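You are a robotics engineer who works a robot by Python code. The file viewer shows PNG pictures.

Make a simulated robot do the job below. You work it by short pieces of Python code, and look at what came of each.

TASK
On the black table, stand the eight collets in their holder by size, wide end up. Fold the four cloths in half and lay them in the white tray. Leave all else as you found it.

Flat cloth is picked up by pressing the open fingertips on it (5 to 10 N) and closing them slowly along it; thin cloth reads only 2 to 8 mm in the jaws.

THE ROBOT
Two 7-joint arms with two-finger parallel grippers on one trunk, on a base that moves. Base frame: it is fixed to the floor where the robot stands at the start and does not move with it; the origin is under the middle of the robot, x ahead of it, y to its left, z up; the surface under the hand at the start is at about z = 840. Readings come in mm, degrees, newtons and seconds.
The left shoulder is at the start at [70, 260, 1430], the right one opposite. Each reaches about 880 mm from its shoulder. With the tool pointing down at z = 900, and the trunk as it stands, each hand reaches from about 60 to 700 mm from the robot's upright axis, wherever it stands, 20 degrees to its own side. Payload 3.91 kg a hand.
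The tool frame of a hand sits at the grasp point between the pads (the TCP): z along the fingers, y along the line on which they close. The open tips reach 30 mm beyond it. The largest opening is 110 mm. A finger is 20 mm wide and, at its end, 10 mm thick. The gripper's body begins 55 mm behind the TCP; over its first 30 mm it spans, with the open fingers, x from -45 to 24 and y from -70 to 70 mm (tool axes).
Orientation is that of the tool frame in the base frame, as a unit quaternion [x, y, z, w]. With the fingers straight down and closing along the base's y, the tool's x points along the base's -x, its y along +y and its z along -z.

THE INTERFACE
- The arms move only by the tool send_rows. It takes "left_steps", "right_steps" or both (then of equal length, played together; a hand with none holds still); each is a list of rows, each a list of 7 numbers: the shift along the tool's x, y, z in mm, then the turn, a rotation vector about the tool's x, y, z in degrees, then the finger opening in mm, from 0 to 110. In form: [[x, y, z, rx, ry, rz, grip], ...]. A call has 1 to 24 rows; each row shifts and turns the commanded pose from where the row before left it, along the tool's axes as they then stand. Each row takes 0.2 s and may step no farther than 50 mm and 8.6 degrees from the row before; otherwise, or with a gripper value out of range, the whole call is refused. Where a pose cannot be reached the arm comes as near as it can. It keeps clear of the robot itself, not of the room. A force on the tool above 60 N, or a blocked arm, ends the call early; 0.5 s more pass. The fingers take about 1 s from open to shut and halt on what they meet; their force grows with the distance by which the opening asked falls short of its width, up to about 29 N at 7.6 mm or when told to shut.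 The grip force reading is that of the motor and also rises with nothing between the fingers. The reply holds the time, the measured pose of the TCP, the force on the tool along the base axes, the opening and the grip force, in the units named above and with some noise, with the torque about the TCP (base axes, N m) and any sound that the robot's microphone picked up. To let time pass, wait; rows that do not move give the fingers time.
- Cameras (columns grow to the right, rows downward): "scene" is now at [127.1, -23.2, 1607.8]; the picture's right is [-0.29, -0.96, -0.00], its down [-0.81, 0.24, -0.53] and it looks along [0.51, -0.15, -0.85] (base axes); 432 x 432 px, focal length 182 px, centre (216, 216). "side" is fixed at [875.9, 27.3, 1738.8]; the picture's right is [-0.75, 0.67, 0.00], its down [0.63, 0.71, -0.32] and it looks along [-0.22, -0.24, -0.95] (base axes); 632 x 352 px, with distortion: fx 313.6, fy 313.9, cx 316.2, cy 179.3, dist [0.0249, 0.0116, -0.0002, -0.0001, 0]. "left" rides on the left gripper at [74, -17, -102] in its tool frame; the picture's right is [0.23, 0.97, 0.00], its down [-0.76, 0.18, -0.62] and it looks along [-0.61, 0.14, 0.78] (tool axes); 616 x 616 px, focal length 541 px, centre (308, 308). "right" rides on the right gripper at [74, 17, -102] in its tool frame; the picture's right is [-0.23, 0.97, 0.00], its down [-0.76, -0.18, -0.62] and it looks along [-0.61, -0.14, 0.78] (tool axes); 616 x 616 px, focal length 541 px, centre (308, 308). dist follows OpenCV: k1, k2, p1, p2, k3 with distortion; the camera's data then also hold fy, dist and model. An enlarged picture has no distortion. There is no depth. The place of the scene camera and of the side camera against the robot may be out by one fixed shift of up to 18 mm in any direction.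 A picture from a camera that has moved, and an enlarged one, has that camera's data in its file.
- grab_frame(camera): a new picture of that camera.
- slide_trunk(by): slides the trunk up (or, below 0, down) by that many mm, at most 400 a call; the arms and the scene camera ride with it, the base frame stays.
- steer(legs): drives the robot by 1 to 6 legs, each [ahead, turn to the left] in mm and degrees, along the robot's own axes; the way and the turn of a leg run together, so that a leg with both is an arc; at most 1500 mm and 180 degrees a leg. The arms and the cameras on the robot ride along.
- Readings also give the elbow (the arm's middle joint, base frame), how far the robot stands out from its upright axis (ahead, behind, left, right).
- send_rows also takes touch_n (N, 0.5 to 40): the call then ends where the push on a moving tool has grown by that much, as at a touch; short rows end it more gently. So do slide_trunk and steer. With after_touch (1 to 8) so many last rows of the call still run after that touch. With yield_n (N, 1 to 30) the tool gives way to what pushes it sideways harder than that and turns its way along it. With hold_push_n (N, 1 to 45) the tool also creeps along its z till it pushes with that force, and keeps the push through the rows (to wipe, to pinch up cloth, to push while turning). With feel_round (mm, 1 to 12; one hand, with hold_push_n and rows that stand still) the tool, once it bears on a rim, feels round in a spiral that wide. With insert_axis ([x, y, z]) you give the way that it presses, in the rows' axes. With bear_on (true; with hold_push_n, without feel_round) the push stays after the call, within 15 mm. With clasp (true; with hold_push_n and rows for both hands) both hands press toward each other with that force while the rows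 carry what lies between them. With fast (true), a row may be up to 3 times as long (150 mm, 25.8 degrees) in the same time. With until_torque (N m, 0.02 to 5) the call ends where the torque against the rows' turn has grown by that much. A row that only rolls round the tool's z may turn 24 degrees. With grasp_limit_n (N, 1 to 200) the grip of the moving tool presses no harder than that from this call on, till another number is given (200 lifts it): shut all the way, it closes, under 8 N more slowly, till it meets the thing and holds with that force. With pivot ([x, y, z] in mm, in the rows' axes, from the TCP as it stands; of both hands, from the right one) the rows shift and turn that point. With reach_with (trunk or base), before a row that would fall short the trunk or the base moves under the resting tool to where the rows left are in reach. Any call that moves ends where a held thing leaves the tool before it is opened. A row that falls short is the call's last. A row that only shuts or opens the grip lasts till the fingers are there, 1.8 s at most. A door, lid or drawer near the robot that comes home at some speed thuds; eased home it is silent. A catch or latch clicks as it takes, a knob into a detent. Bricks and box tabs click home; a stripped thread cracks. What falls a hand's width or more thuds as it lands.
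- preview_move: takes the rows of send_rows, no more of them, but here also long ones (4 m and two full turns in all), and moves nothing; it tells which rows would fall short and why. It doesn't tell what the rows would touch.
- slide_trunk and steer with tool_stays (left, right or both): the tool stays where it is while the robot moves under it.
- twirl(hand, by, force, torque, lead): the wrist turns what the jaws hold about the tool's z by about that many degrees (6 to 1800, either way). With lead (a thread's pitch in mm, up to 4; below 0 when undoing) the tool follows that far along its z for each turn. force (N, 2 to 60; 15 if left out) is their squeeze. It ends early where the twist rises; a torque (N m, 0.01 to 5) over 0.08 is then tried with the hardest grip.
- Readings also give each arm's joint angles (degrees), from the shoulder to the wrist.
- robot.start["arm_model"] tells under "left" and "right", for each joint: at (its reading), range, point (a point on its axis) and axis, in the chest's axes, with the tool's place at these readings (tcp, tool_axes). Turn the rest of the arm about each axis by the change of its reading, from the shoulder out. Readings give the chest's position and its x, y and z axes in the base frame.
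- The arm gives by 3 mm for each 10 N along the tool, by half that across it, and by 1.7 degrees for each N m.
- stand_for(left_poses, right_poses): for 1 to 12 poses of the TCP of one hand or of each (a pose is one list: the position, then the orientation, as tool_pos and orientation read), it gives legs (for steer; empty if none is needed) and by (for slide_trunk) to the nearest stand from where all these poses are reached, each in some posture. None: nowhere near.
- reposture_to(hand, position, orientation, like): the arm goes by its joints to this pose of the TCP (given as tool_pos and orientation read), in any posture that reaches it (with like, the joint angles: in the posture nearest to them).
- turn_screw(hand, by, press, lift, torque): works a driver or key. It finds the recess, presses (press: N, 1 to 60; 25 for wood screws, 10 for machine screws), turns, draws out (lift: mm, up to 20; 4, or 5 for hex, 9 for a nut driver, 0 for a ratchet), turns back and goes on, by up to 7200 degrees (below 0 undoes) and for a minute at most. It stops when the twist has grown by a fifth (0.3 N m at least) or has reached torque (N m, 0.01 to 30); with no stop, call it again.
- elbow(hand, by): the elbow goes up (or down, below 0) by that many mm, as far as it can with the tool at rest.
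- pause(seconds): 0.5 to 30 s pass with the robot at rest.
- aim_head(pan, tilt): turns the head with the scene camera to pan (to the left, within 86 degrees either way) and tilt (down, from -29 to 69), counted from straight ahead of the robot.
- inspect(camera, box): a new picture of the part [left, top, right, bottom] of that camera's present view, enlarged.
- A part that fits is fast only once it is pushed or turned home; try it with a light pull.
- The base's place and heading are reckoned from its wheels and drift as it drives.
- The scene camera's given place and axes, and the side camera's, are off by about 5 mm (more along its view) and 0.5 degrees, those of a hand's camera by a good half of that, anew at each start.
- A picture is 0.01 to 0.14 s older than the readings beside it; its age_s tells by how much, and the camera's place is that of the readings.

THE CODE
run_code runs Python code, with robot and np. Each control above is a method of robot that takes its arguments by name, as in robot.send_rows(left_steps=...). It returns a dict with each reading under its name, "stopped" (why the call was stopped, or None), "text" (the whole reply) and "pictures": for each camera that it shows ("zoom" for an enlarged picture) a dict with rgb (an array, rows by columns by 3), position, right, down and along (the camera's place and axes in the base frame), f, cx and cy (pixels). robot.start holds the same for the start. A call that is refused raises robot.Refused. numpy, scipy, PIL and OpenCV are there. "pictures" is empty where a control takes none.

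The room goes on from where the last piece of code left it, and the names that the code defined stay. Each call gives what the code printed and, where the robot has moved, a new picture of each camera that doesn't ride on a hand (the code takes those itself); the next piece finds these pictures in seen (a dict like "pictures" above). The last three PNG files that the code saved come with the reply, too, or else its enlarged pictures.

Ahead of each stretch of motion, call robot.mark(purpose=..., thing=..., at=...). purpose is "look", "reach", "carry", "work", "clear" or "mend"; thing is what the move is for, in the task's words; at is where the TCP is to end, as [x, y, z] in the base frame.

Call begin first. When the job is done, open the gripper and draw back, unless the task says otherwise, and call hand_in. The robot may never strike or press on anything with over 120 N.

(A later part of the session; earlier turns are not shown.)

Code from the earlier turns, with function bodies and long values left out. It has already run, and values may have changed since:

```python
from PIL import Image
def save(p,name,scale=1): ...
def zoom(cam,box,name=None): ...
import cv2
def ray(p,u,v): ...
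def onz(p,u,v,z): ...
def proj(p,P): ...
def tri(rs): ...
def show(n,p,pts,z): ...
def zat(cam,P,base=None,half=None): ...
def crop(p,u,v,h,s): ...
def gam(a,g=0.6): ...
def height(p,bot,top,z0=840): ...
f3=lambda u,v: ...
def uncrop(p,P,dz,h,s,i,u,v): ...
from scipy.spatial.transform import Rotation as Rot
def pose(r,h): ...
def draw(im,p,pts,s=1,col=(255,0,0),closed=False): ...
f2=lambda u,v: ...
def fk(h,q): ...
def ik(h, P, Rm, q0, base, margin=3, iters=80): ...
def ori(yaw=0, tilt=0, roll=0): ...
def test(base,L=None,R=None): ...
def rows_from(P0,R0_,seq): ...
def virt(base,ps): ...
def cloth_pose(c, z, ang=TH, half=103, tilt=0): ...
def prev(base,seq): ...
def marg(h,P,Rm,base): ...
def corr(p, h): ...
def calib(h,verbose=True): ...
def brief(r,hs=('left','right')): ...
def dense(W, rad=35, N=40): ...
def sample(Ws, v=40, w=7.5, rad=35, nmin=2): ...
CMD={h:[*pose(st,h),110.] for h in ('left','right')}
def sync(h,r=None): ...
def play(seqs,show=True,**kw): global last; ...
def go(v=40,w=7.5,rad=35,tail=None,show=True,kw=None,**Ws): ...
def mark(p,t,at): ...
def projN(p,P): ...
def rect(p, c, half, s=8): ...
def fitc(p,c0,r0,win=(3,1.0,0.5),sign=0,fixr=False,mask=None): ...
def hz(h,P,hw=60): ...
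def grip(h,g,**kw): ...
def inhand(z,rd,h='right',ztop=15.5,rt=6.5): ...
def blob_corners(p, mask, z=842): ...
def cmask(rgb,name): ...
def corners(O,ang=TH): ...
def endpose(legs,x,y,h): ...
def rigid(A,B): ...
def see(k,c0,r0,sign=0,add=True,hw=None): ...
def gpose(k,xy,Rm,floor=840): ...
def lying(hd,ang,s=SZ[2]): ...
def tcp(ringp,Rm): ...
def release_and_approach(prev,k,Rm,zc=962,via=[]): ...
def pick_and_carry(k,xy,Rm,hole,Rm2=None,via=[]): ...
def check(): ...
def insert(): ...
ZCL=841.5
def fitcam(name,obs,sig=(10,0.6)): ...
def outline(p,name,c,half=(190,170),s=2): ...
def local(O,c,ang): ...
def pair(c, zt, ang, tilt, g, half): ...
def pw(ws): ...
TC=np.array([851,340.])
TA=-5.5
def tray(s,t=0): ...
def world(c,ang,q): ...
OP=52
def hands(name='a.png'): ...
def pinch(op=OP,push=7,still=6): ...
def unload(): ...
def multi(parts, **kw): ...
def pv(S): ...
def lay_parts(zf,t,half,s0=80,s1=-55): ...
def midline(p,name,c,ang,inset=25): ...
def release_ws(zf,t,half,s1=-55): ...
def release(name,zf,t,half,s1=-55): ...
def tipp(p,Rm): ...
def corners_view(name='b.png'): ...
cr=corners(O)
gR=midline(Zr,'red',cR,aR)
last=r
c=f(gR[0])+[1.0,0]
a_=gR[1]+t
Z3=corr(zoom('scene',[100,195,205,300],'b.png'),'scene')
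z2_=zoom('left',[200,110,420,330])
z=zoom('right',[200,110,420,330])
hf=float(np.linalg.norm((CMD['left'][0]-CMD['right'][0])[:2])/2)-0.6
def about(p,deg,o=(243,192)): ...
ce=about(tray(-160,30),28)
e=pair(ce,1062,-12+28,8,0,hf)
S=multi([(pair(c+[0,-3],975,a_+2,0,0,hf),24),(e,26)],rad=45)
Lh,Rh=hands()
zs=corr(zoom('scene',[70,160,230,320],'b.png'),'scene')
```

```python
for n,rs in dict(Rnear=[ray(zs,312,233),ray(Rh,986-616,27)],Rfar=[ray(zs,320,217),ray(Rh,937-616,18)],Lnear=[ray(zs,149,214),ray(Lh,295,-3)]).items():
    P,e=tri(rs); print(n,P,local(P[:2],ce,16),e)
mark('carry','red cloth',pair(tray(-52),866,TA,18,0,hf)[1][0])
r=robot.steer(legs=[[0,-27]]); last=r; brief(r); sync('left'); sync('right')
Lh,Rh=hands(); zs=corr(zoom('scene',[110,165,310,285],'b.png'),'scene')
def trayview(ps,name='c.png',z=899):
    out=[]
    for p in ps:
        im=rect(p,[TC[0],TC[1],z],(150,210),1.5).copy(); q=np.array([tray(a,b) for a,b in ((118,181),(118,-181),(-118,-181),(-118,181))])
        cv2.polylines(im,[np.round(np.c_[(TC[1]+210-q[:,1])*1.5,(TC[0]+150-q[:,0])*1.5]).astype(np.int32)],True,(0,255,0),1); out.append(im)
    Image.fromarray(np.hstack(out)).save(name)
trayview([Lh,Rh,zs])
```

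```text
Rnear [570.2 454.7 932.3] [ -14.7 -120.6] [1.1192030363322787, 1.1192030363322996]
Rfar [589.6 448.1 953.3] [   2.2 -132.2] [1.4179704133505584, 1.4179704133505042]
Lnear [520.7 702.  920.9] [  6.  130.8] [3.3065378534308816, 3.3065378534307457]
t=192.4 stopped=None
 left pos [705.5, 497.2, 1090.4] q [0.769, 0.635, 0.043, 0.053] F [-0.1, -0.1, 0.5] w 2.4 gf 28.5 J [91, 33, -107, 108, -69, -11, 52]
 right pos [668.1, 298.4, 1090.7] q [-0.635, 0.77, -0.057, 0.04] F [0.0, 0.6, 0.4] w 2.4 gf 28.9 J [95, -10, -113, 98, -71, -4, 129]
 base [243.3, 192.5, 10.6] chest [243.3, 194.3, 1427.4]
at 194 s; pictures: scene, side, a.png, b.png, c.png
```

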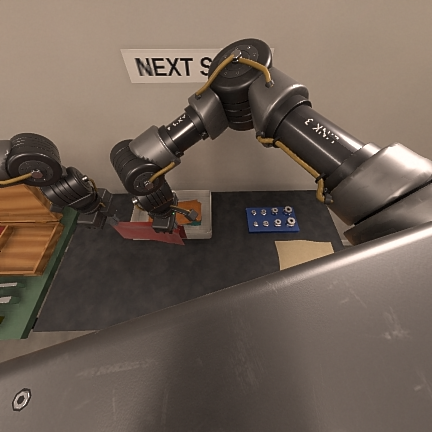

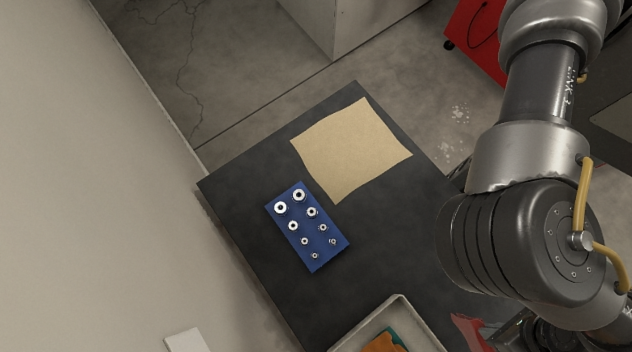

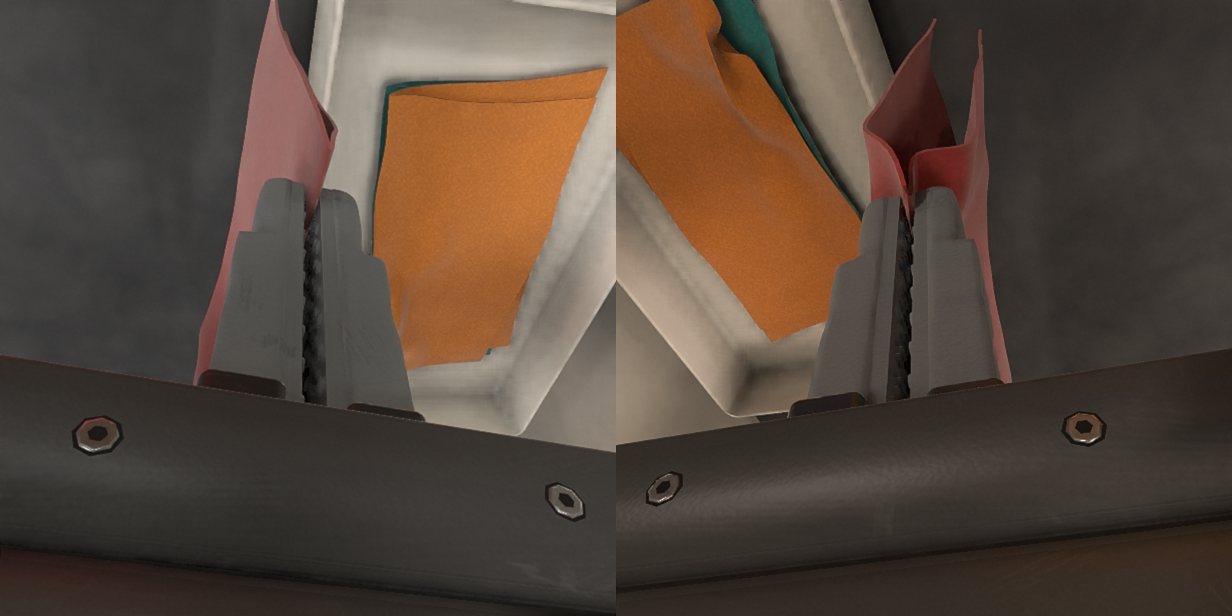

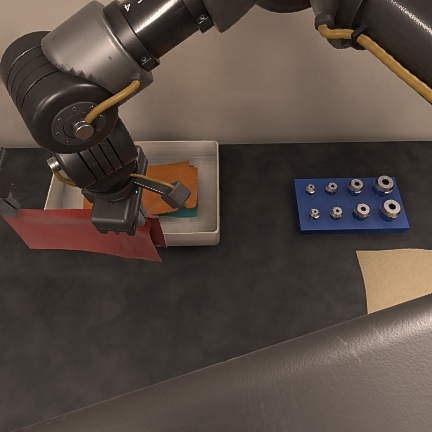

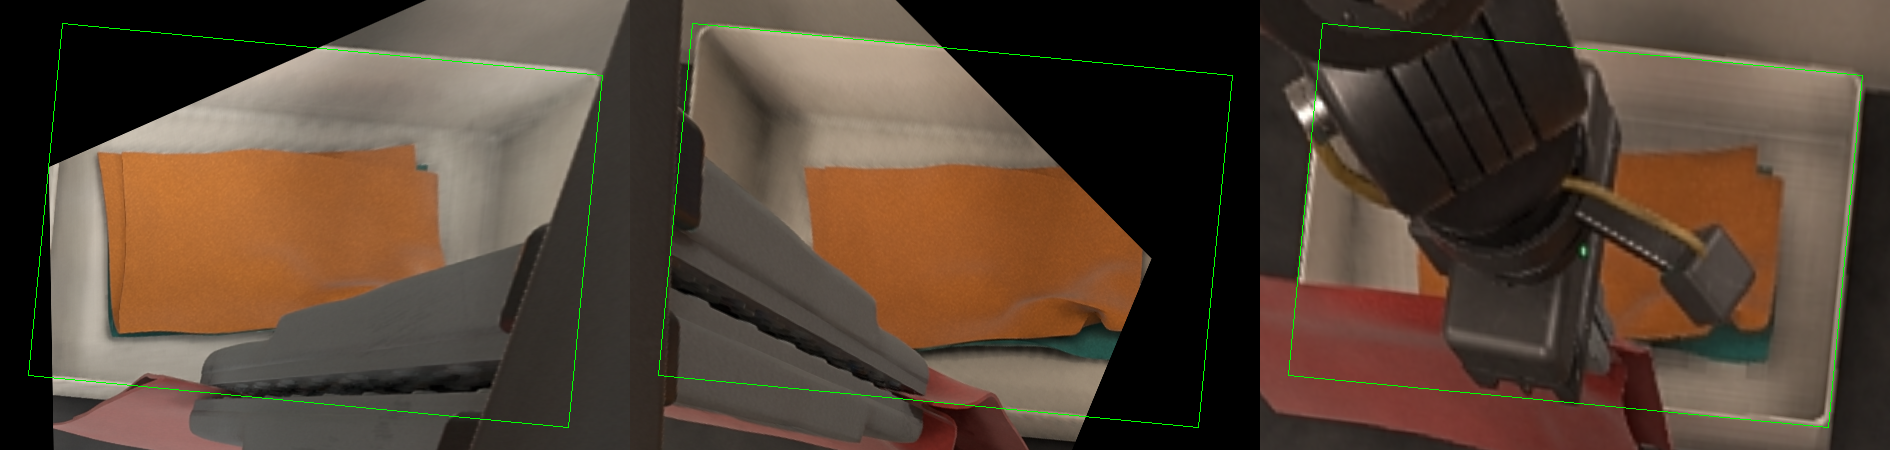

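```python
def lay_parts(zf,t,half,s0=80,s1=-55,A=TA,zend=None):
    zend=zend or zf+8
    return [(pair(tray(-105,t+10),1064,A-2,13,0,half),24),(pair(tray(s0-25,t),1060,A,22,0,half),28),(pair(tray(s0,t),zf+160,A,22,0,half),20),(pair(tray(s0-4,t),zf+136,A,22,0,half),16),(pair(tray(s0-40,t),zf+98,A,21,0,half),18),(pair(tray(s1+18,t),zend+16,A,19,0,half),18),(pair(tray(s1,t),zend,A,18,0,half),10)]
def release_ws(zend,t,half,s1=-55,A=TA):
    return [(pair(tray(s1-12,t),zend+28,A,18,22,half),14),(pair(tray(s1-25,t),958,A,12,36,half),28)]
def release(name,zend,t,half,s1=-55,A=TA):
    ws=release_ws(zend,t,half,s1,A); mark('clear',name,ws[-1][0][1][0])
    play({h:[(CMD[h][0],CMD[h][1],20.)] for h in ('left','right')},show=False,grasp_limit_n=200)
    return play(multi(ws,rad=15))
S=multi(lay_parts(851,0,hf,s0=81,s1=-52,A=-3,zend=863),rad=25); print(len(S['left']),pv(S))
r=play(S); hands(); zoom('scene',[110,165,230,285],'b.png');
```

```text
25 every row is in reach
t=200.7 stopped=None
 left pos [795.8, 444.7, 891.8] q [0.717, 0.68, 0.108, 0.112] F [0.4, 0.2, 0.7] w 2.4 gf 28.6 J [69, 16, -114, 69, -41, -21, 38]
 right pos [785.2, 243.4, 891.6] q [-0.68, 0.716, -0.114, 0.111] F [-0.2, 0.4, 0.1] w 2.4 gf 28.7 J [72, -4, -124, 67, -52, -23, 87]
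 base [243.4, 192.5, 10.6] chest [244.0, 192.1, 1427.5] left joints allow a turn about the tool's z of: [230.0, -280.0] | right joints allow a turn about the tool's z of: [240.0, -270.0]
at 201 s; pictures: scene, side, a.png, b.png
```

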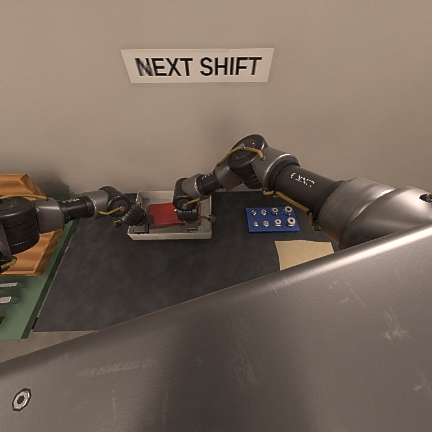

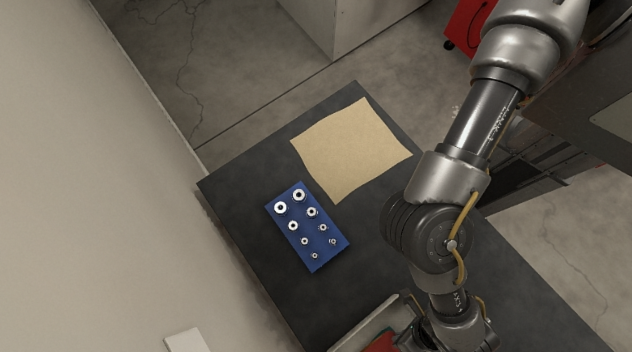

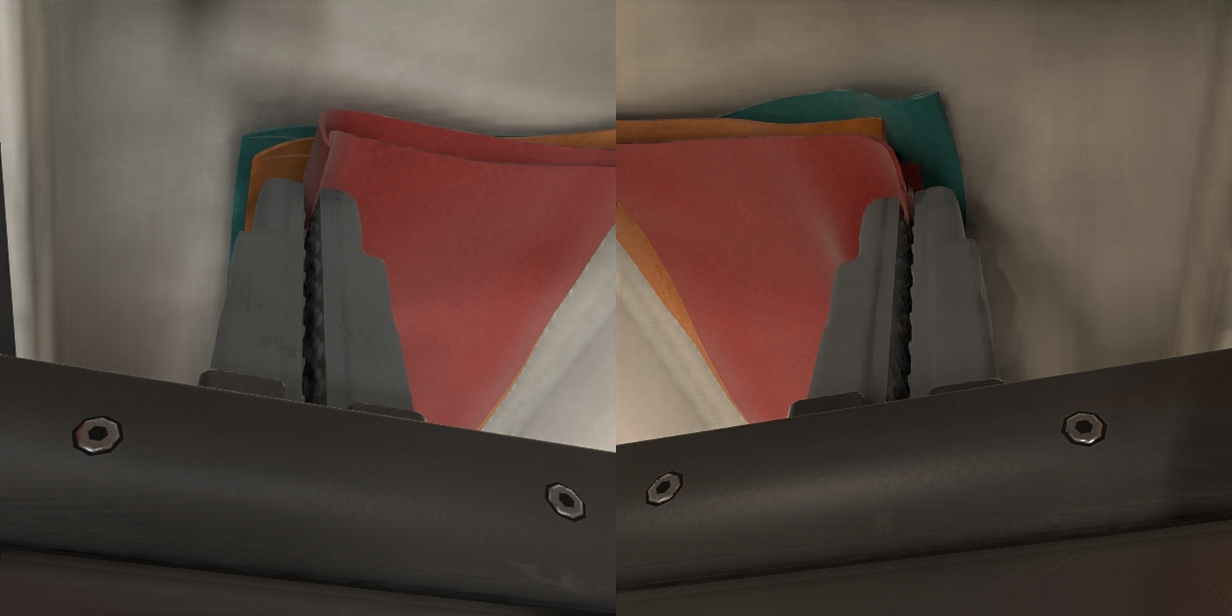

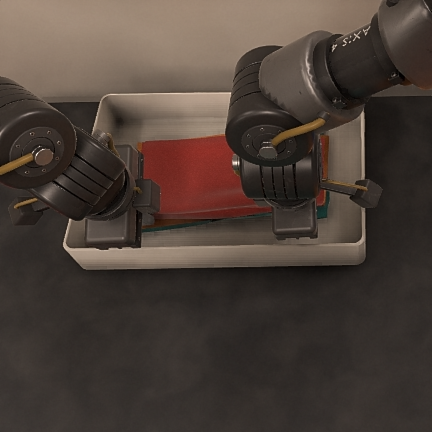

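```python
r=release('red cloth',863,0,hf,s1=-52,A=-3); Lh,Rh=hands()
Image.fromarray(np.hstack([rect(Lh,[TC[0]+10,TC[1]+70,855],(125,115),3),rect(Rh,[TC[0]-5,TC[1]-70,855],(125,115),3)])).save('c.png')
```

```text
t=207.9 stopped=None
 left pos [774.0, 447.4, 987.7] q [0.721, 0.685, 0.071, 0.075] F [0.3, 0.1, 0.5] w 36.0 gf 0.1 J [79, 20, -109, 84, -58, -17, 49]
 right pos [763.8, 245.3, 987.3] q [-0.687, 0.72, -0.076, 0.072] F [-0.2, 0.3, -0.2] w 36.4 gf 0.1 J [82, 0, -116, 82, -64, -17, 96]
 base [243.4, 192.5, 10.6] chest [244.0, 192.4, 1427.3] left joints allow a turn about the tool's z of: [240.0, -140.0] | right joints allow a turn about the tool's z of: [80.0, -280.0]
at 208 s; pictures: scene, side, a.png, c.png
```

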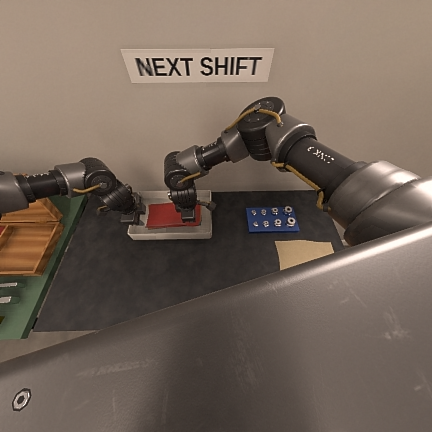

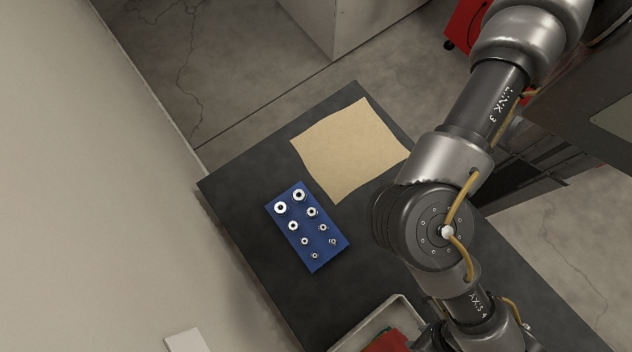

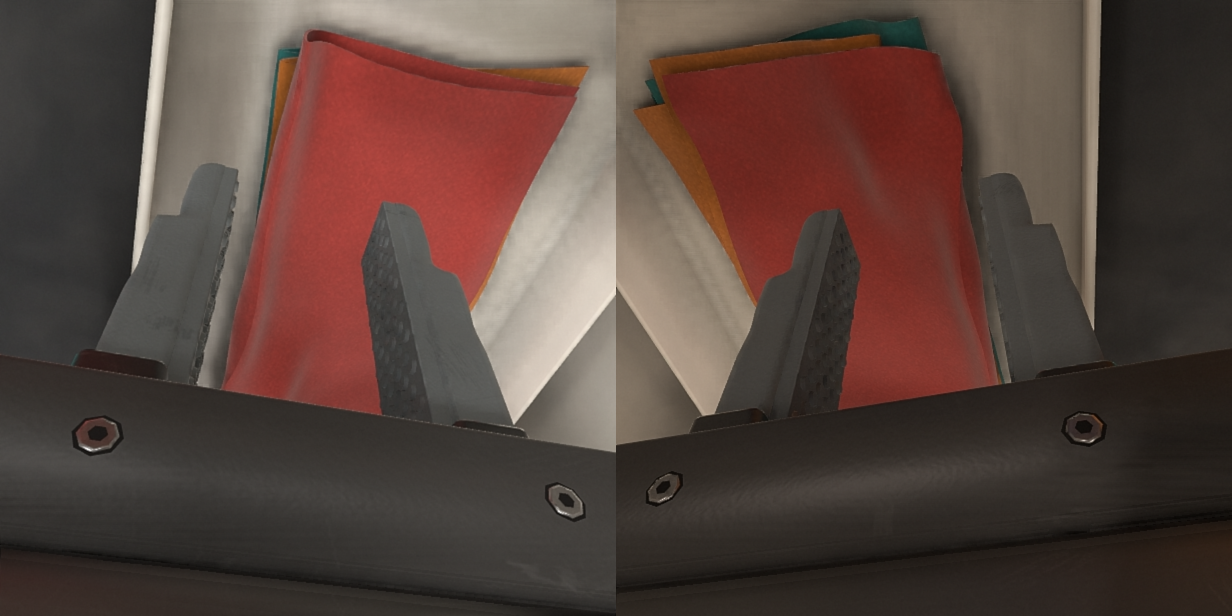

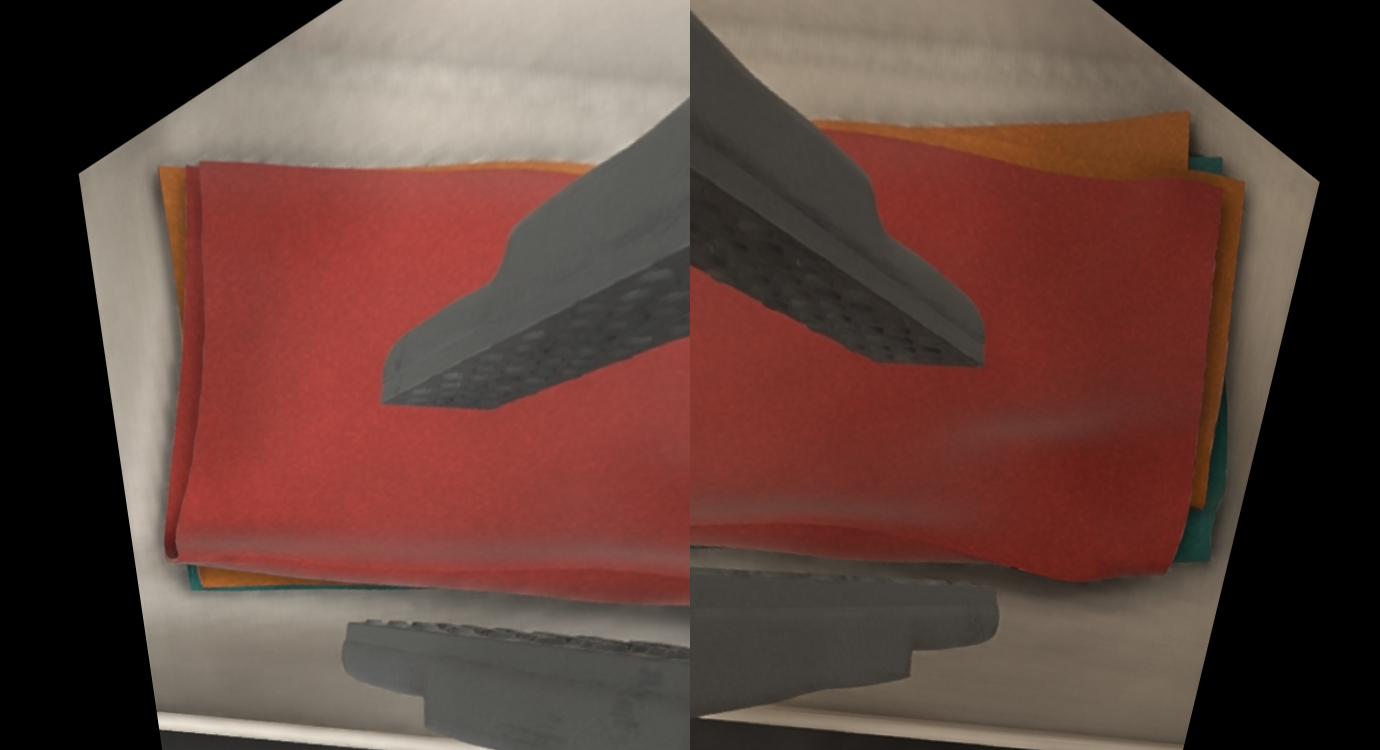

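```python
mark('reach','tan cloth',pair([510,-218],846,-8,0,OP,102)[1][0])
r=robot.steer(legs=[[0,-49]]); last=r; brief(r); sync('left'); sync('right')
Lh,Rh=hands(); Z4=corr(zoom('scene',[150,200,270,320],'b.png'),'scene')
Image.fromarray(np.hstack([rect(p,[515,-212,ZCL],(190,170),1.7) for p in (Lh,Rh,Z4)])).save('c.png')
```

```text
t=210.6 stopped=None
 left pos [787.0, -34.7, 987.3] q [0.938, 0.33, 0.034, 0.096] F [0.6, 0.1, 0.5] w 36.0 gf 0.0 J [79, 20, -109, 84, -58, -17, 49]
 right pos [628.9, -161.1, 986.9] q [-0.327, 0.939, -0.099, 0.037] F [0.0, -0.2, 0.1] w 36.4 gf 0.0 J [82, 1, -116, 83, -64, -17, 97]
 base [244.3, 191.7, -37.8] chest [244.6, 192.8, 1427.3]
at 211 s; pictures: scene, side, a.png, b.png, c.png
```

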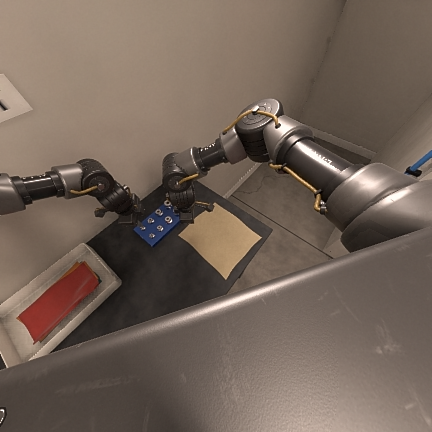

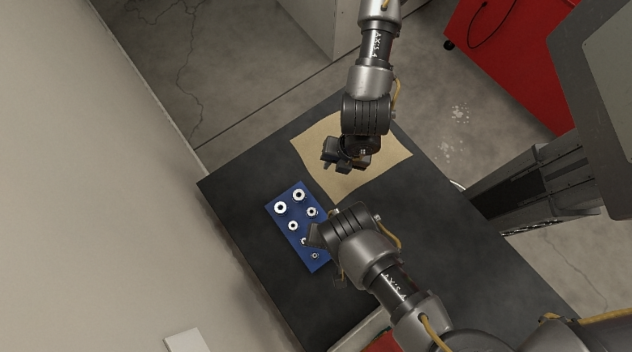

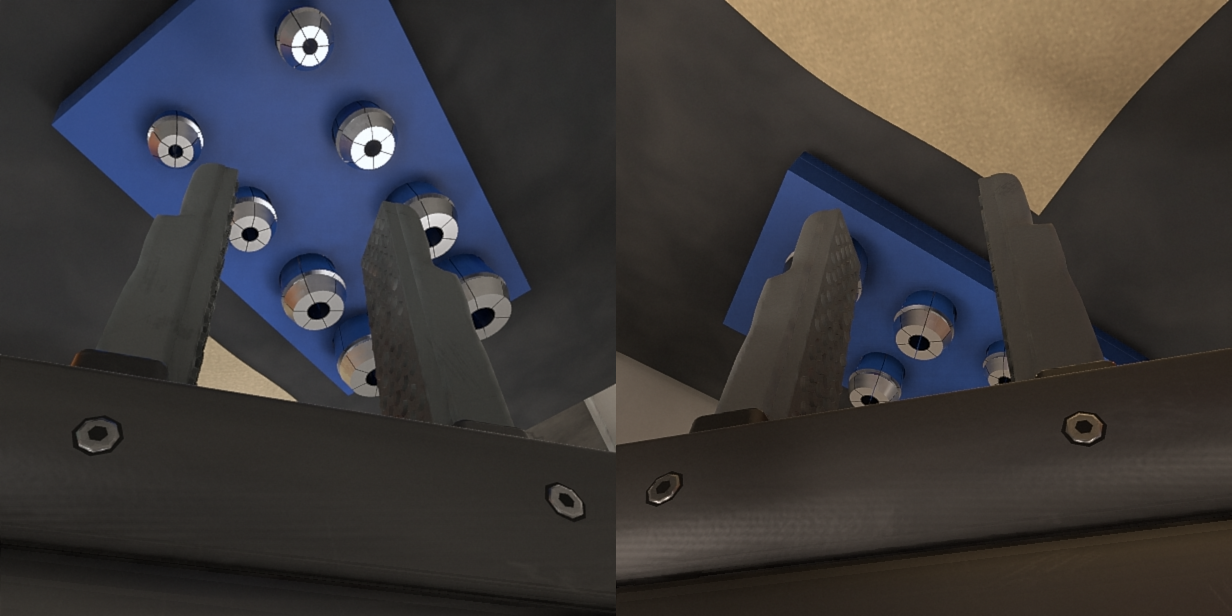

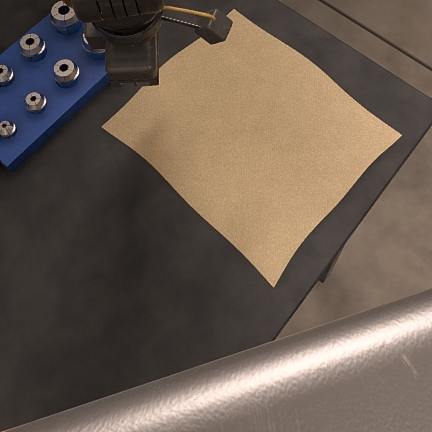

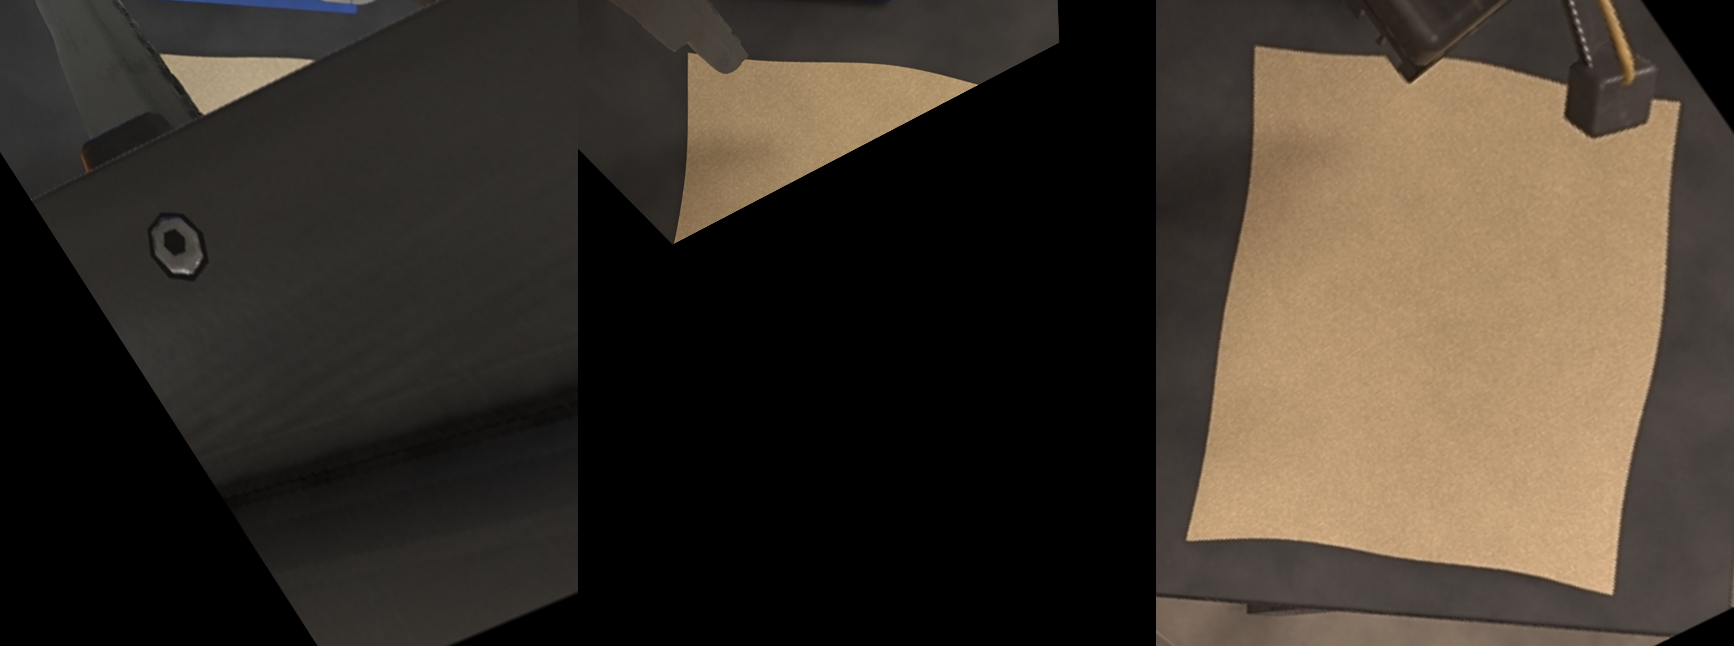

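```python
print('n1',onz(Lh,175,151,878.5),'f1',onz(Lh,310,46,878.5),'n3 (right cam)',onz(Rh,919-616,343,887))
cs4=np.array([onz(Z4,*q,ZCL)[:2] for q in [(101.5,127),(233.5,9),(402,135),(274,288)]]); print(cs4)
FLt=onz(Rh,1038-616,216,ZCL)[:2]; print(FLt)
f,t,e=rigid(cr,cs4); print(t,e)
c=f(gR[0])+(FLt-cs4[0]); a_=gR[1]+t; hf=102.0; print(c,a_)
b=pair(c,846,a_,0,OP,hf); mark('reach','tan cloth',b[1][0])
S=multi([(pair((c+[708,-98])/2,950,-28,6,OP,hf),34),(pair(c,900,a_,0,OP,hf),34),(b,24)],rad=35); print(pv(S))
r=play(S); hands(); print([CMD[h][0]-pose(last,h)[0] for h in CMD])
```

```text
n1 [756.3 -30.9 878.5] f1 [819.2 -35.8 878.5] n3 (right cam) [ 747.3 -129.3  887. ]
[[ 676.8  -99.9]
 [ 644.2 -349. ]
 [ 354.7 -310.2]
 [ 386.   -59.2]]
[ 674.8 -106.3]
-3.1688779630517847 [1.3 0.1 0.8 1. ]
[ 513.9 -216.3] -7.863030538416705
every row is in reach
t=213.5 stopped=None
 left pos [527.8, -116.1, 875.4] q [0.754, 0.657, 0.001, -0.001] F [0.3, 0.3, 0.1] w 52.0 gf 0.1 J [60, -14, -109, 58, -65, -18, 103]
 right pos [499.6, -318.0, 875.4] q [-0.657, 0.754, -0.001, 0.002] F [0.0, 0.3, 0.0] w 52.4 gf 0.0 J [72, 22, -124, 74, -47, -5, 24]
 base [244.3, 191.7, -37.8] chest [243.8, 191.6, 1428.2] left joints allow a turn about the tool's z of: [300.0, -100.0] | right joints allow a turn about the tool's z of: [170.0, -210.0]
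[array([0. , 0.9, 0.6]), array([0.3, 0.7, 0.6])]
at 213 s; pictures: scene, side, a.png
```

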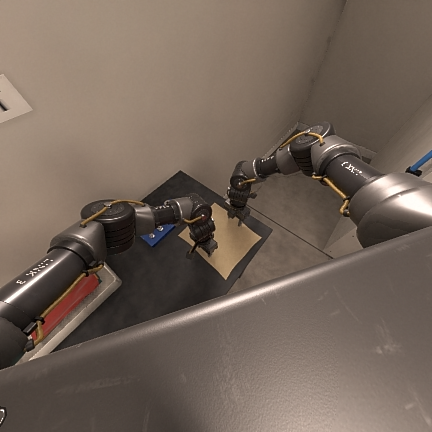

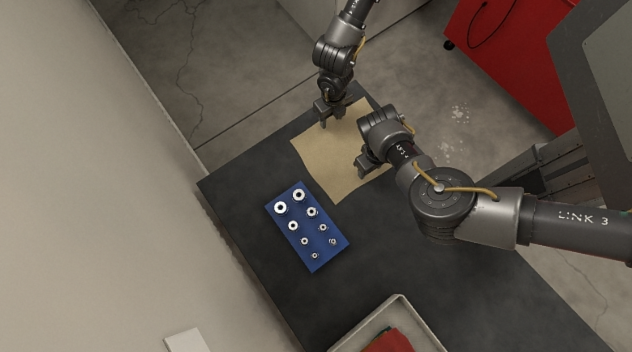

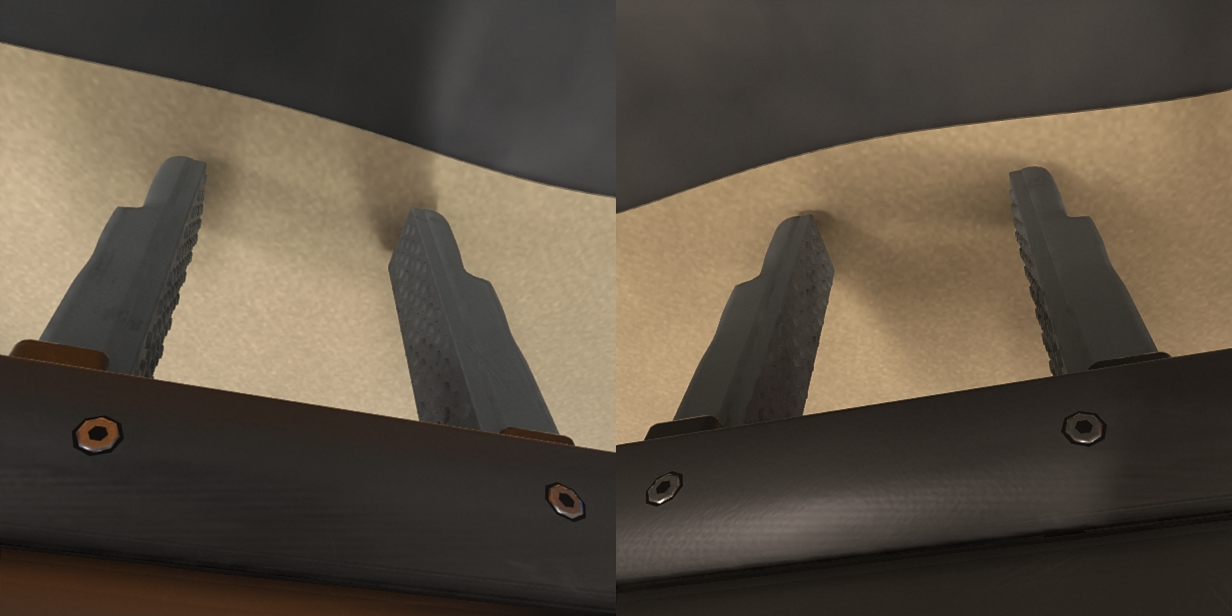

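```python
mark('work','tan cloth',CMD['right'][0])
gs=[OP]*6+[47,42,37,32,27,22,17,12,7]
r=play({h:[(CMD[h][0],CMD[h][1],float(g)) for g in gs] for h in CMD},hold_push_n=7.5)
r=play({h:[(CMD[h][0],CMD[h][1],0.)]*2 for h in CMD},grasp_limit_n=27)
Lh,Rh=hands(); Z5=corr(zoom('scene',[150,200,270,320],'b.png'),'scene')
```

```text
t=216.8 stopped=None
 left pos [527.4, -115.5, 871.4] q [0.755, 0.656, 0.002, 0.001] F [1.4, -0.7, 7.7] w 8.0 gf 4.3 J [60, -14, -110, 57, -65, -19, 102]
 right pos [499.7, -317.3, 871.7] q [-0.656, 0.755, -0.002, -0.002] F [-0.9, 0.7, 7.7] w 7.2 gf 4.3 J [72, 22, -124, 72, -47, -5, 24]
 base [244.3, 191.7, -37.8] chest [243.0, 193.0, 1428.3] left joints allow a turn about the tool's z of: [300.0, -110.0] | right joints allow a turn about the tool's z of: [360.0, -210.0]
t=222.2 stopped=None
 left pos [527.4, -115.4, 871.4] q [0.755, 0.656, 0.001, 0.001] F [1.0, -0.7, 7.2] w 8.0 gf 4.0 J [60, -14, -110, 57, -65, -19, 102]
 right pos [499.7, -317.3, 871.7] q [-0.655, 0.755, -0.002, -0.002] F [-0.9, 0.5, 7.6] w 7.2 gf 3.7 J [72, 22, -124, 72, -47, -5, 24]
 base [244.3, 191.7, -37.8] chest [242.9, 193.1, 1428.2] left joints allow a turn about the tool's z of: [300.0, -110.0] | right joints allow a turn about the tool's z of: [360.0, -210.0]
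at 222 s; pictures: scene, side, a.png, b.png
```

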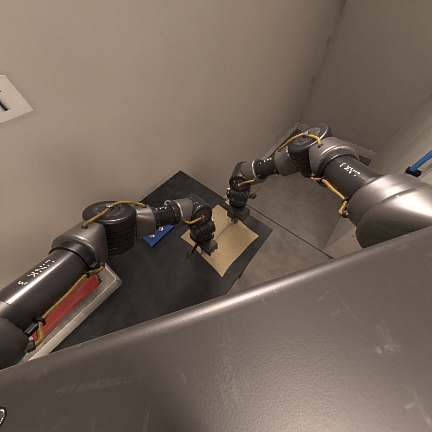

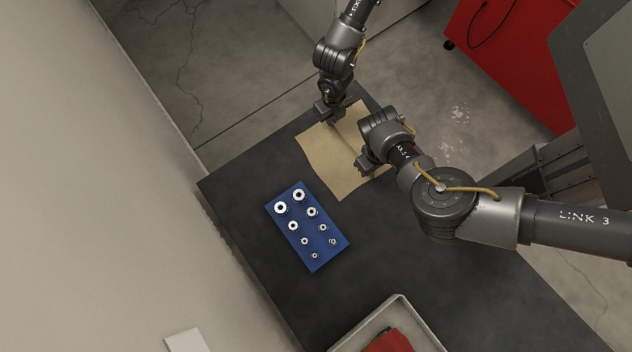

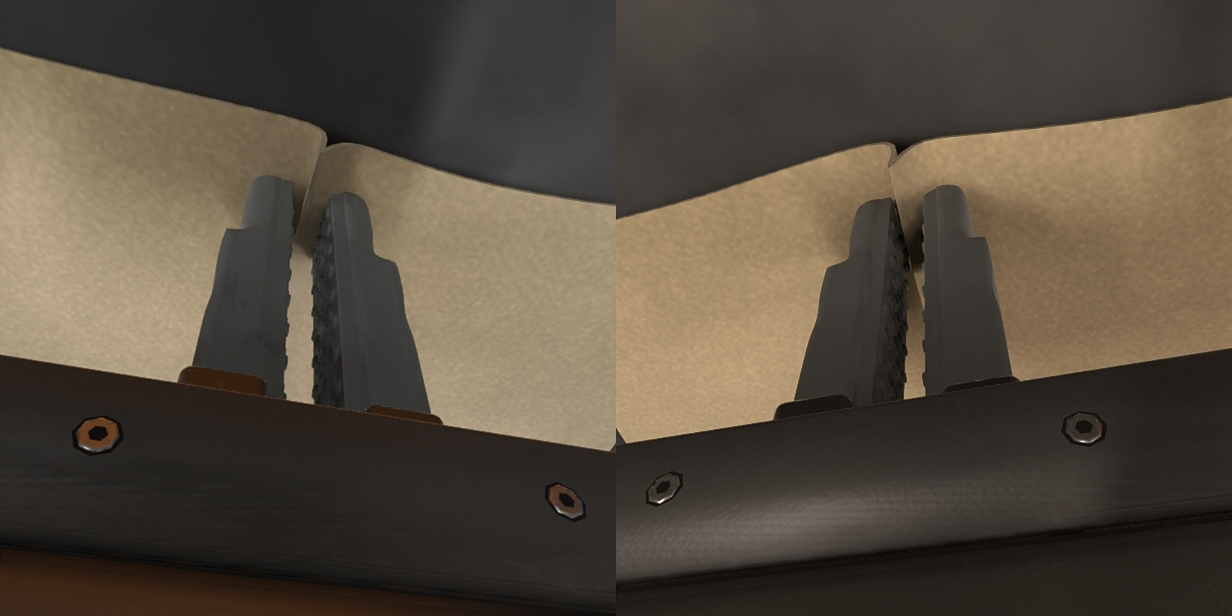

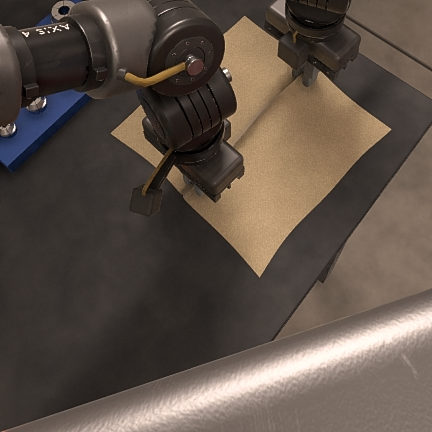

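```python
r=play({h:[(CMD[h][0],CMD[h][1],0.)] for h in CMD},grasp_limit_n=25)
hands();
```

```text
t=223.0 stopped=None
 left pos [528.6, -115.6, 871.4] q [0.755, 0.655, 0.003, 0.003] F [2.8, -0.5, 7.2] w 2.4 gf 24.7 J [60, -14, -110, 57, -65, -19, 102]
 right pos [498.3, -317.1, 871.7] q [-0.655, 0.756, -0.002, -0.002] F [-2.9, 1.1, 8.1] w 2.4 gf 29.4 J [72, 22, -124, 73, -47, -5, 24]
 base [244.3, 191.7, -37.8] chest [243.1, 193.3, 1428.2] left joints allow a turn about the tool's z of: [300.0, -110.0] | right joints allow a turn about the tool's z of: [360.0, -210.0]
at 223 s; pictures: scene, side, a.png
```

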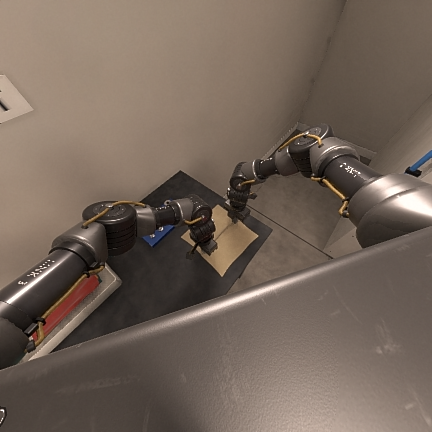

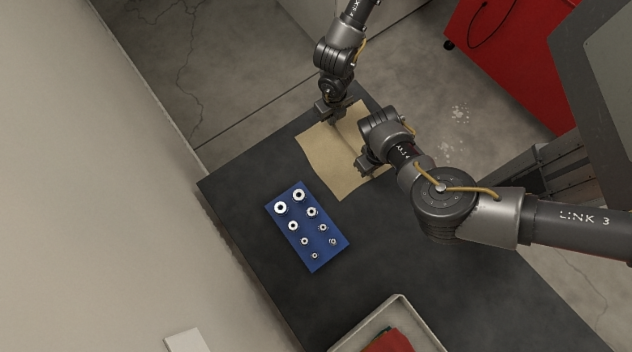

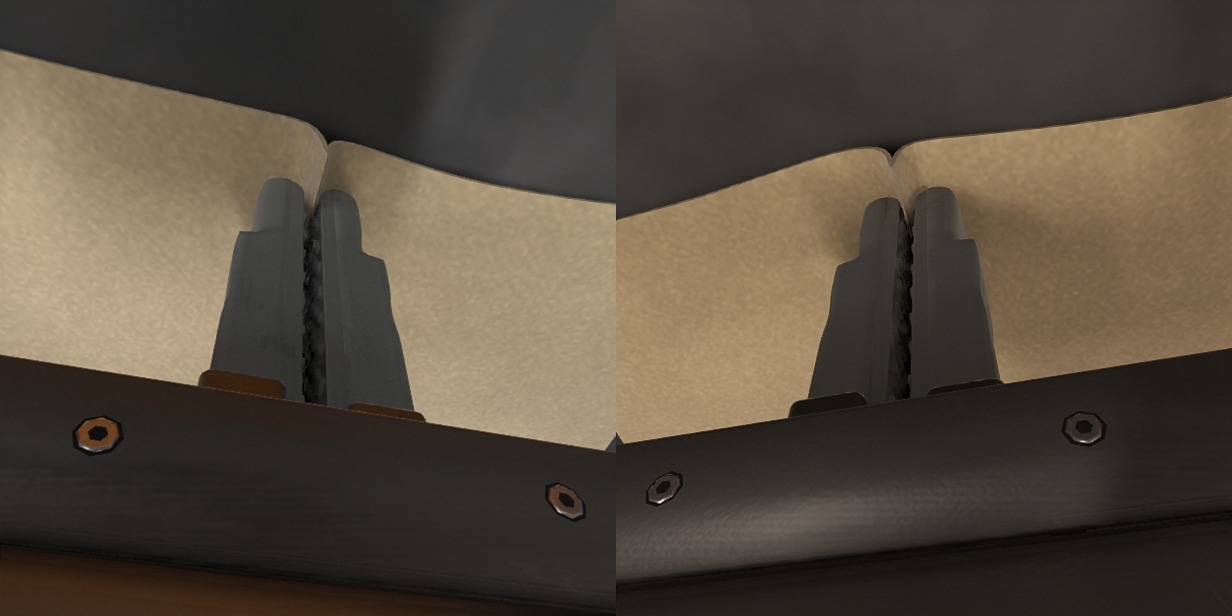

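```python
for h in CMD: sync(h); CMD[h][0]=CMD[h][0]-[0,0,2.3]
hf=float(np.linalg.norm((CMD['left'][0]-CMD['right'][0])[:2])/2)-0.6; print(hf)
ce=about(tray(-160,-50),-48); print(ce)
e=pair(ce,1064,6-48,8,0,hf); mark('work','tan cloth',e[1][0])
S=multi([(pair(c+[3,5],975,a_-4,0,0,hf),24),(e,26)],rad=45,w=6); t_=pv(S); print(t_)
if 'every' in t_:
    r=play(S); Lh,Rh=hands(); zs=corr(zoom('scene',[110,170,270,330],'b.png'),'scene')
```

```text
101.28270216283039
[624.5 -61.9]
every row is in reach
t=226.6 stopped=None
 left pos [689.0, 15.6, 1091.6] q [0.911, 0.408, 0.026, 0.06] F [0.3, 0.0, 0.0] w 2.4 gf 24.9 J [96, 18, -115, 116, -66, -12, 92]
 right pos [553.5, -136.4, 1093.5] q [-0.409, 0.91, -0.059, 0.028] F [-0.3, 0.3, 0.1] w 2.4 gf 28.9 J [95, 7, -113, 112, -70, -10, 107]
 base [244.3, 191.7, -37.8] chest [243.6, 191.0, 1426.8] left joints allow a turn about the tool's z of: [270.0, -80.0] | right joints allow a turn about the tool's z of: [60.0, -290.0]
at 228 s; pictures: scene, side, a.png, b.png
```

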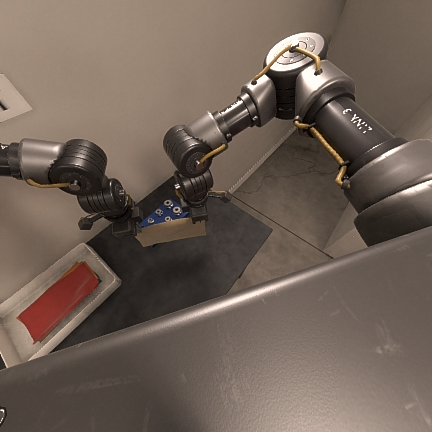

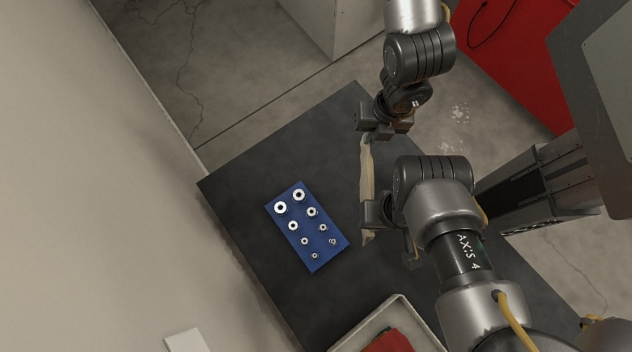

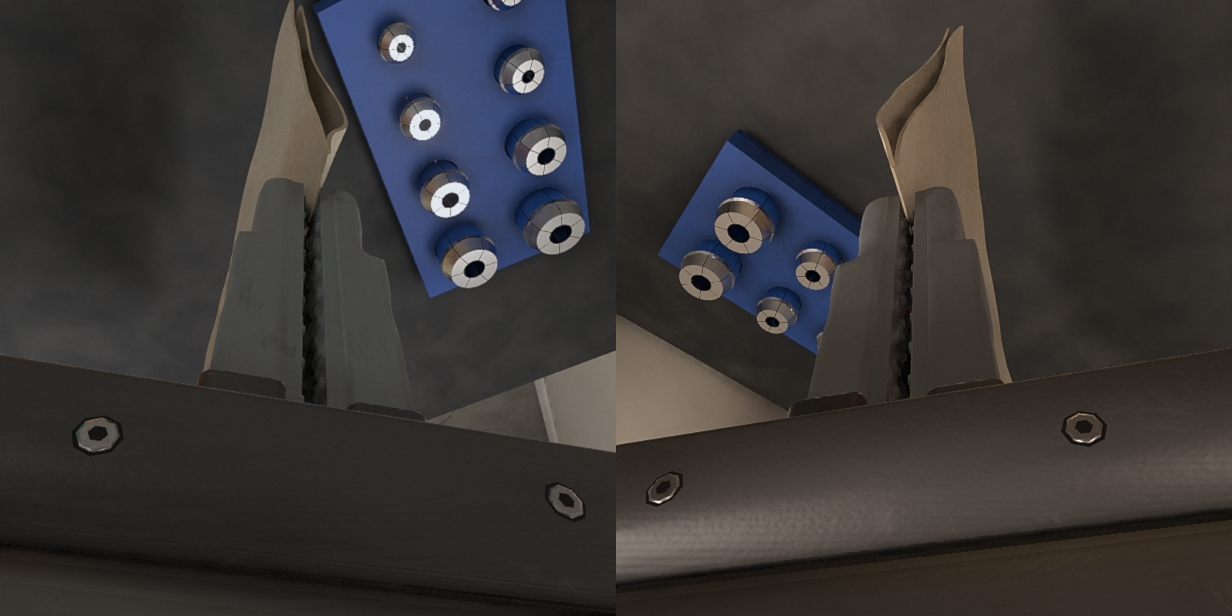

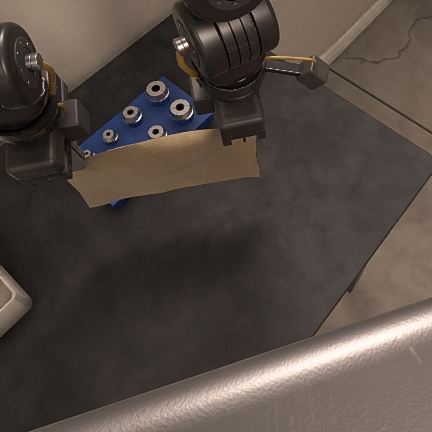

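```python
mark('carry','tan cloth',pair(tray(-55),870,-3,18,0,hf)[1][0])
r=robot.steer(legs=[[0,48.5]]); last=r; brief(r); sync('left'); sync('right')
Lh,Rh=hands(); zs=corr(zoom('scene',[110,165,230,285],'b.png'),'scene'); trayview([Lh,Rh,zs])
```

```text
t=230.3 stopped=None
 left pos [674.6, 400.7, 1091.4] q [0.67, 0.74, 0.048, 0.045] F [-0.1, 0.4, 0.3] w 2.4 gf 25.0 J [96, 18, -115, 116, -67, -12, 92]
 right pos [695.7, 198.3, 1093.6] q [0.74, -0.669, 0.042, -0.05] F [-0.1, 0.2, -0.4] w 2.4 gf 29.0 J [95, 7, -113, 112, -70, -10, 107]
 base [242.8, 191.3, 9.7] chest [244.4, 191.3, 1426.8]
at 231 s; pictures: scene, side, a.png, b.png, c.png
```

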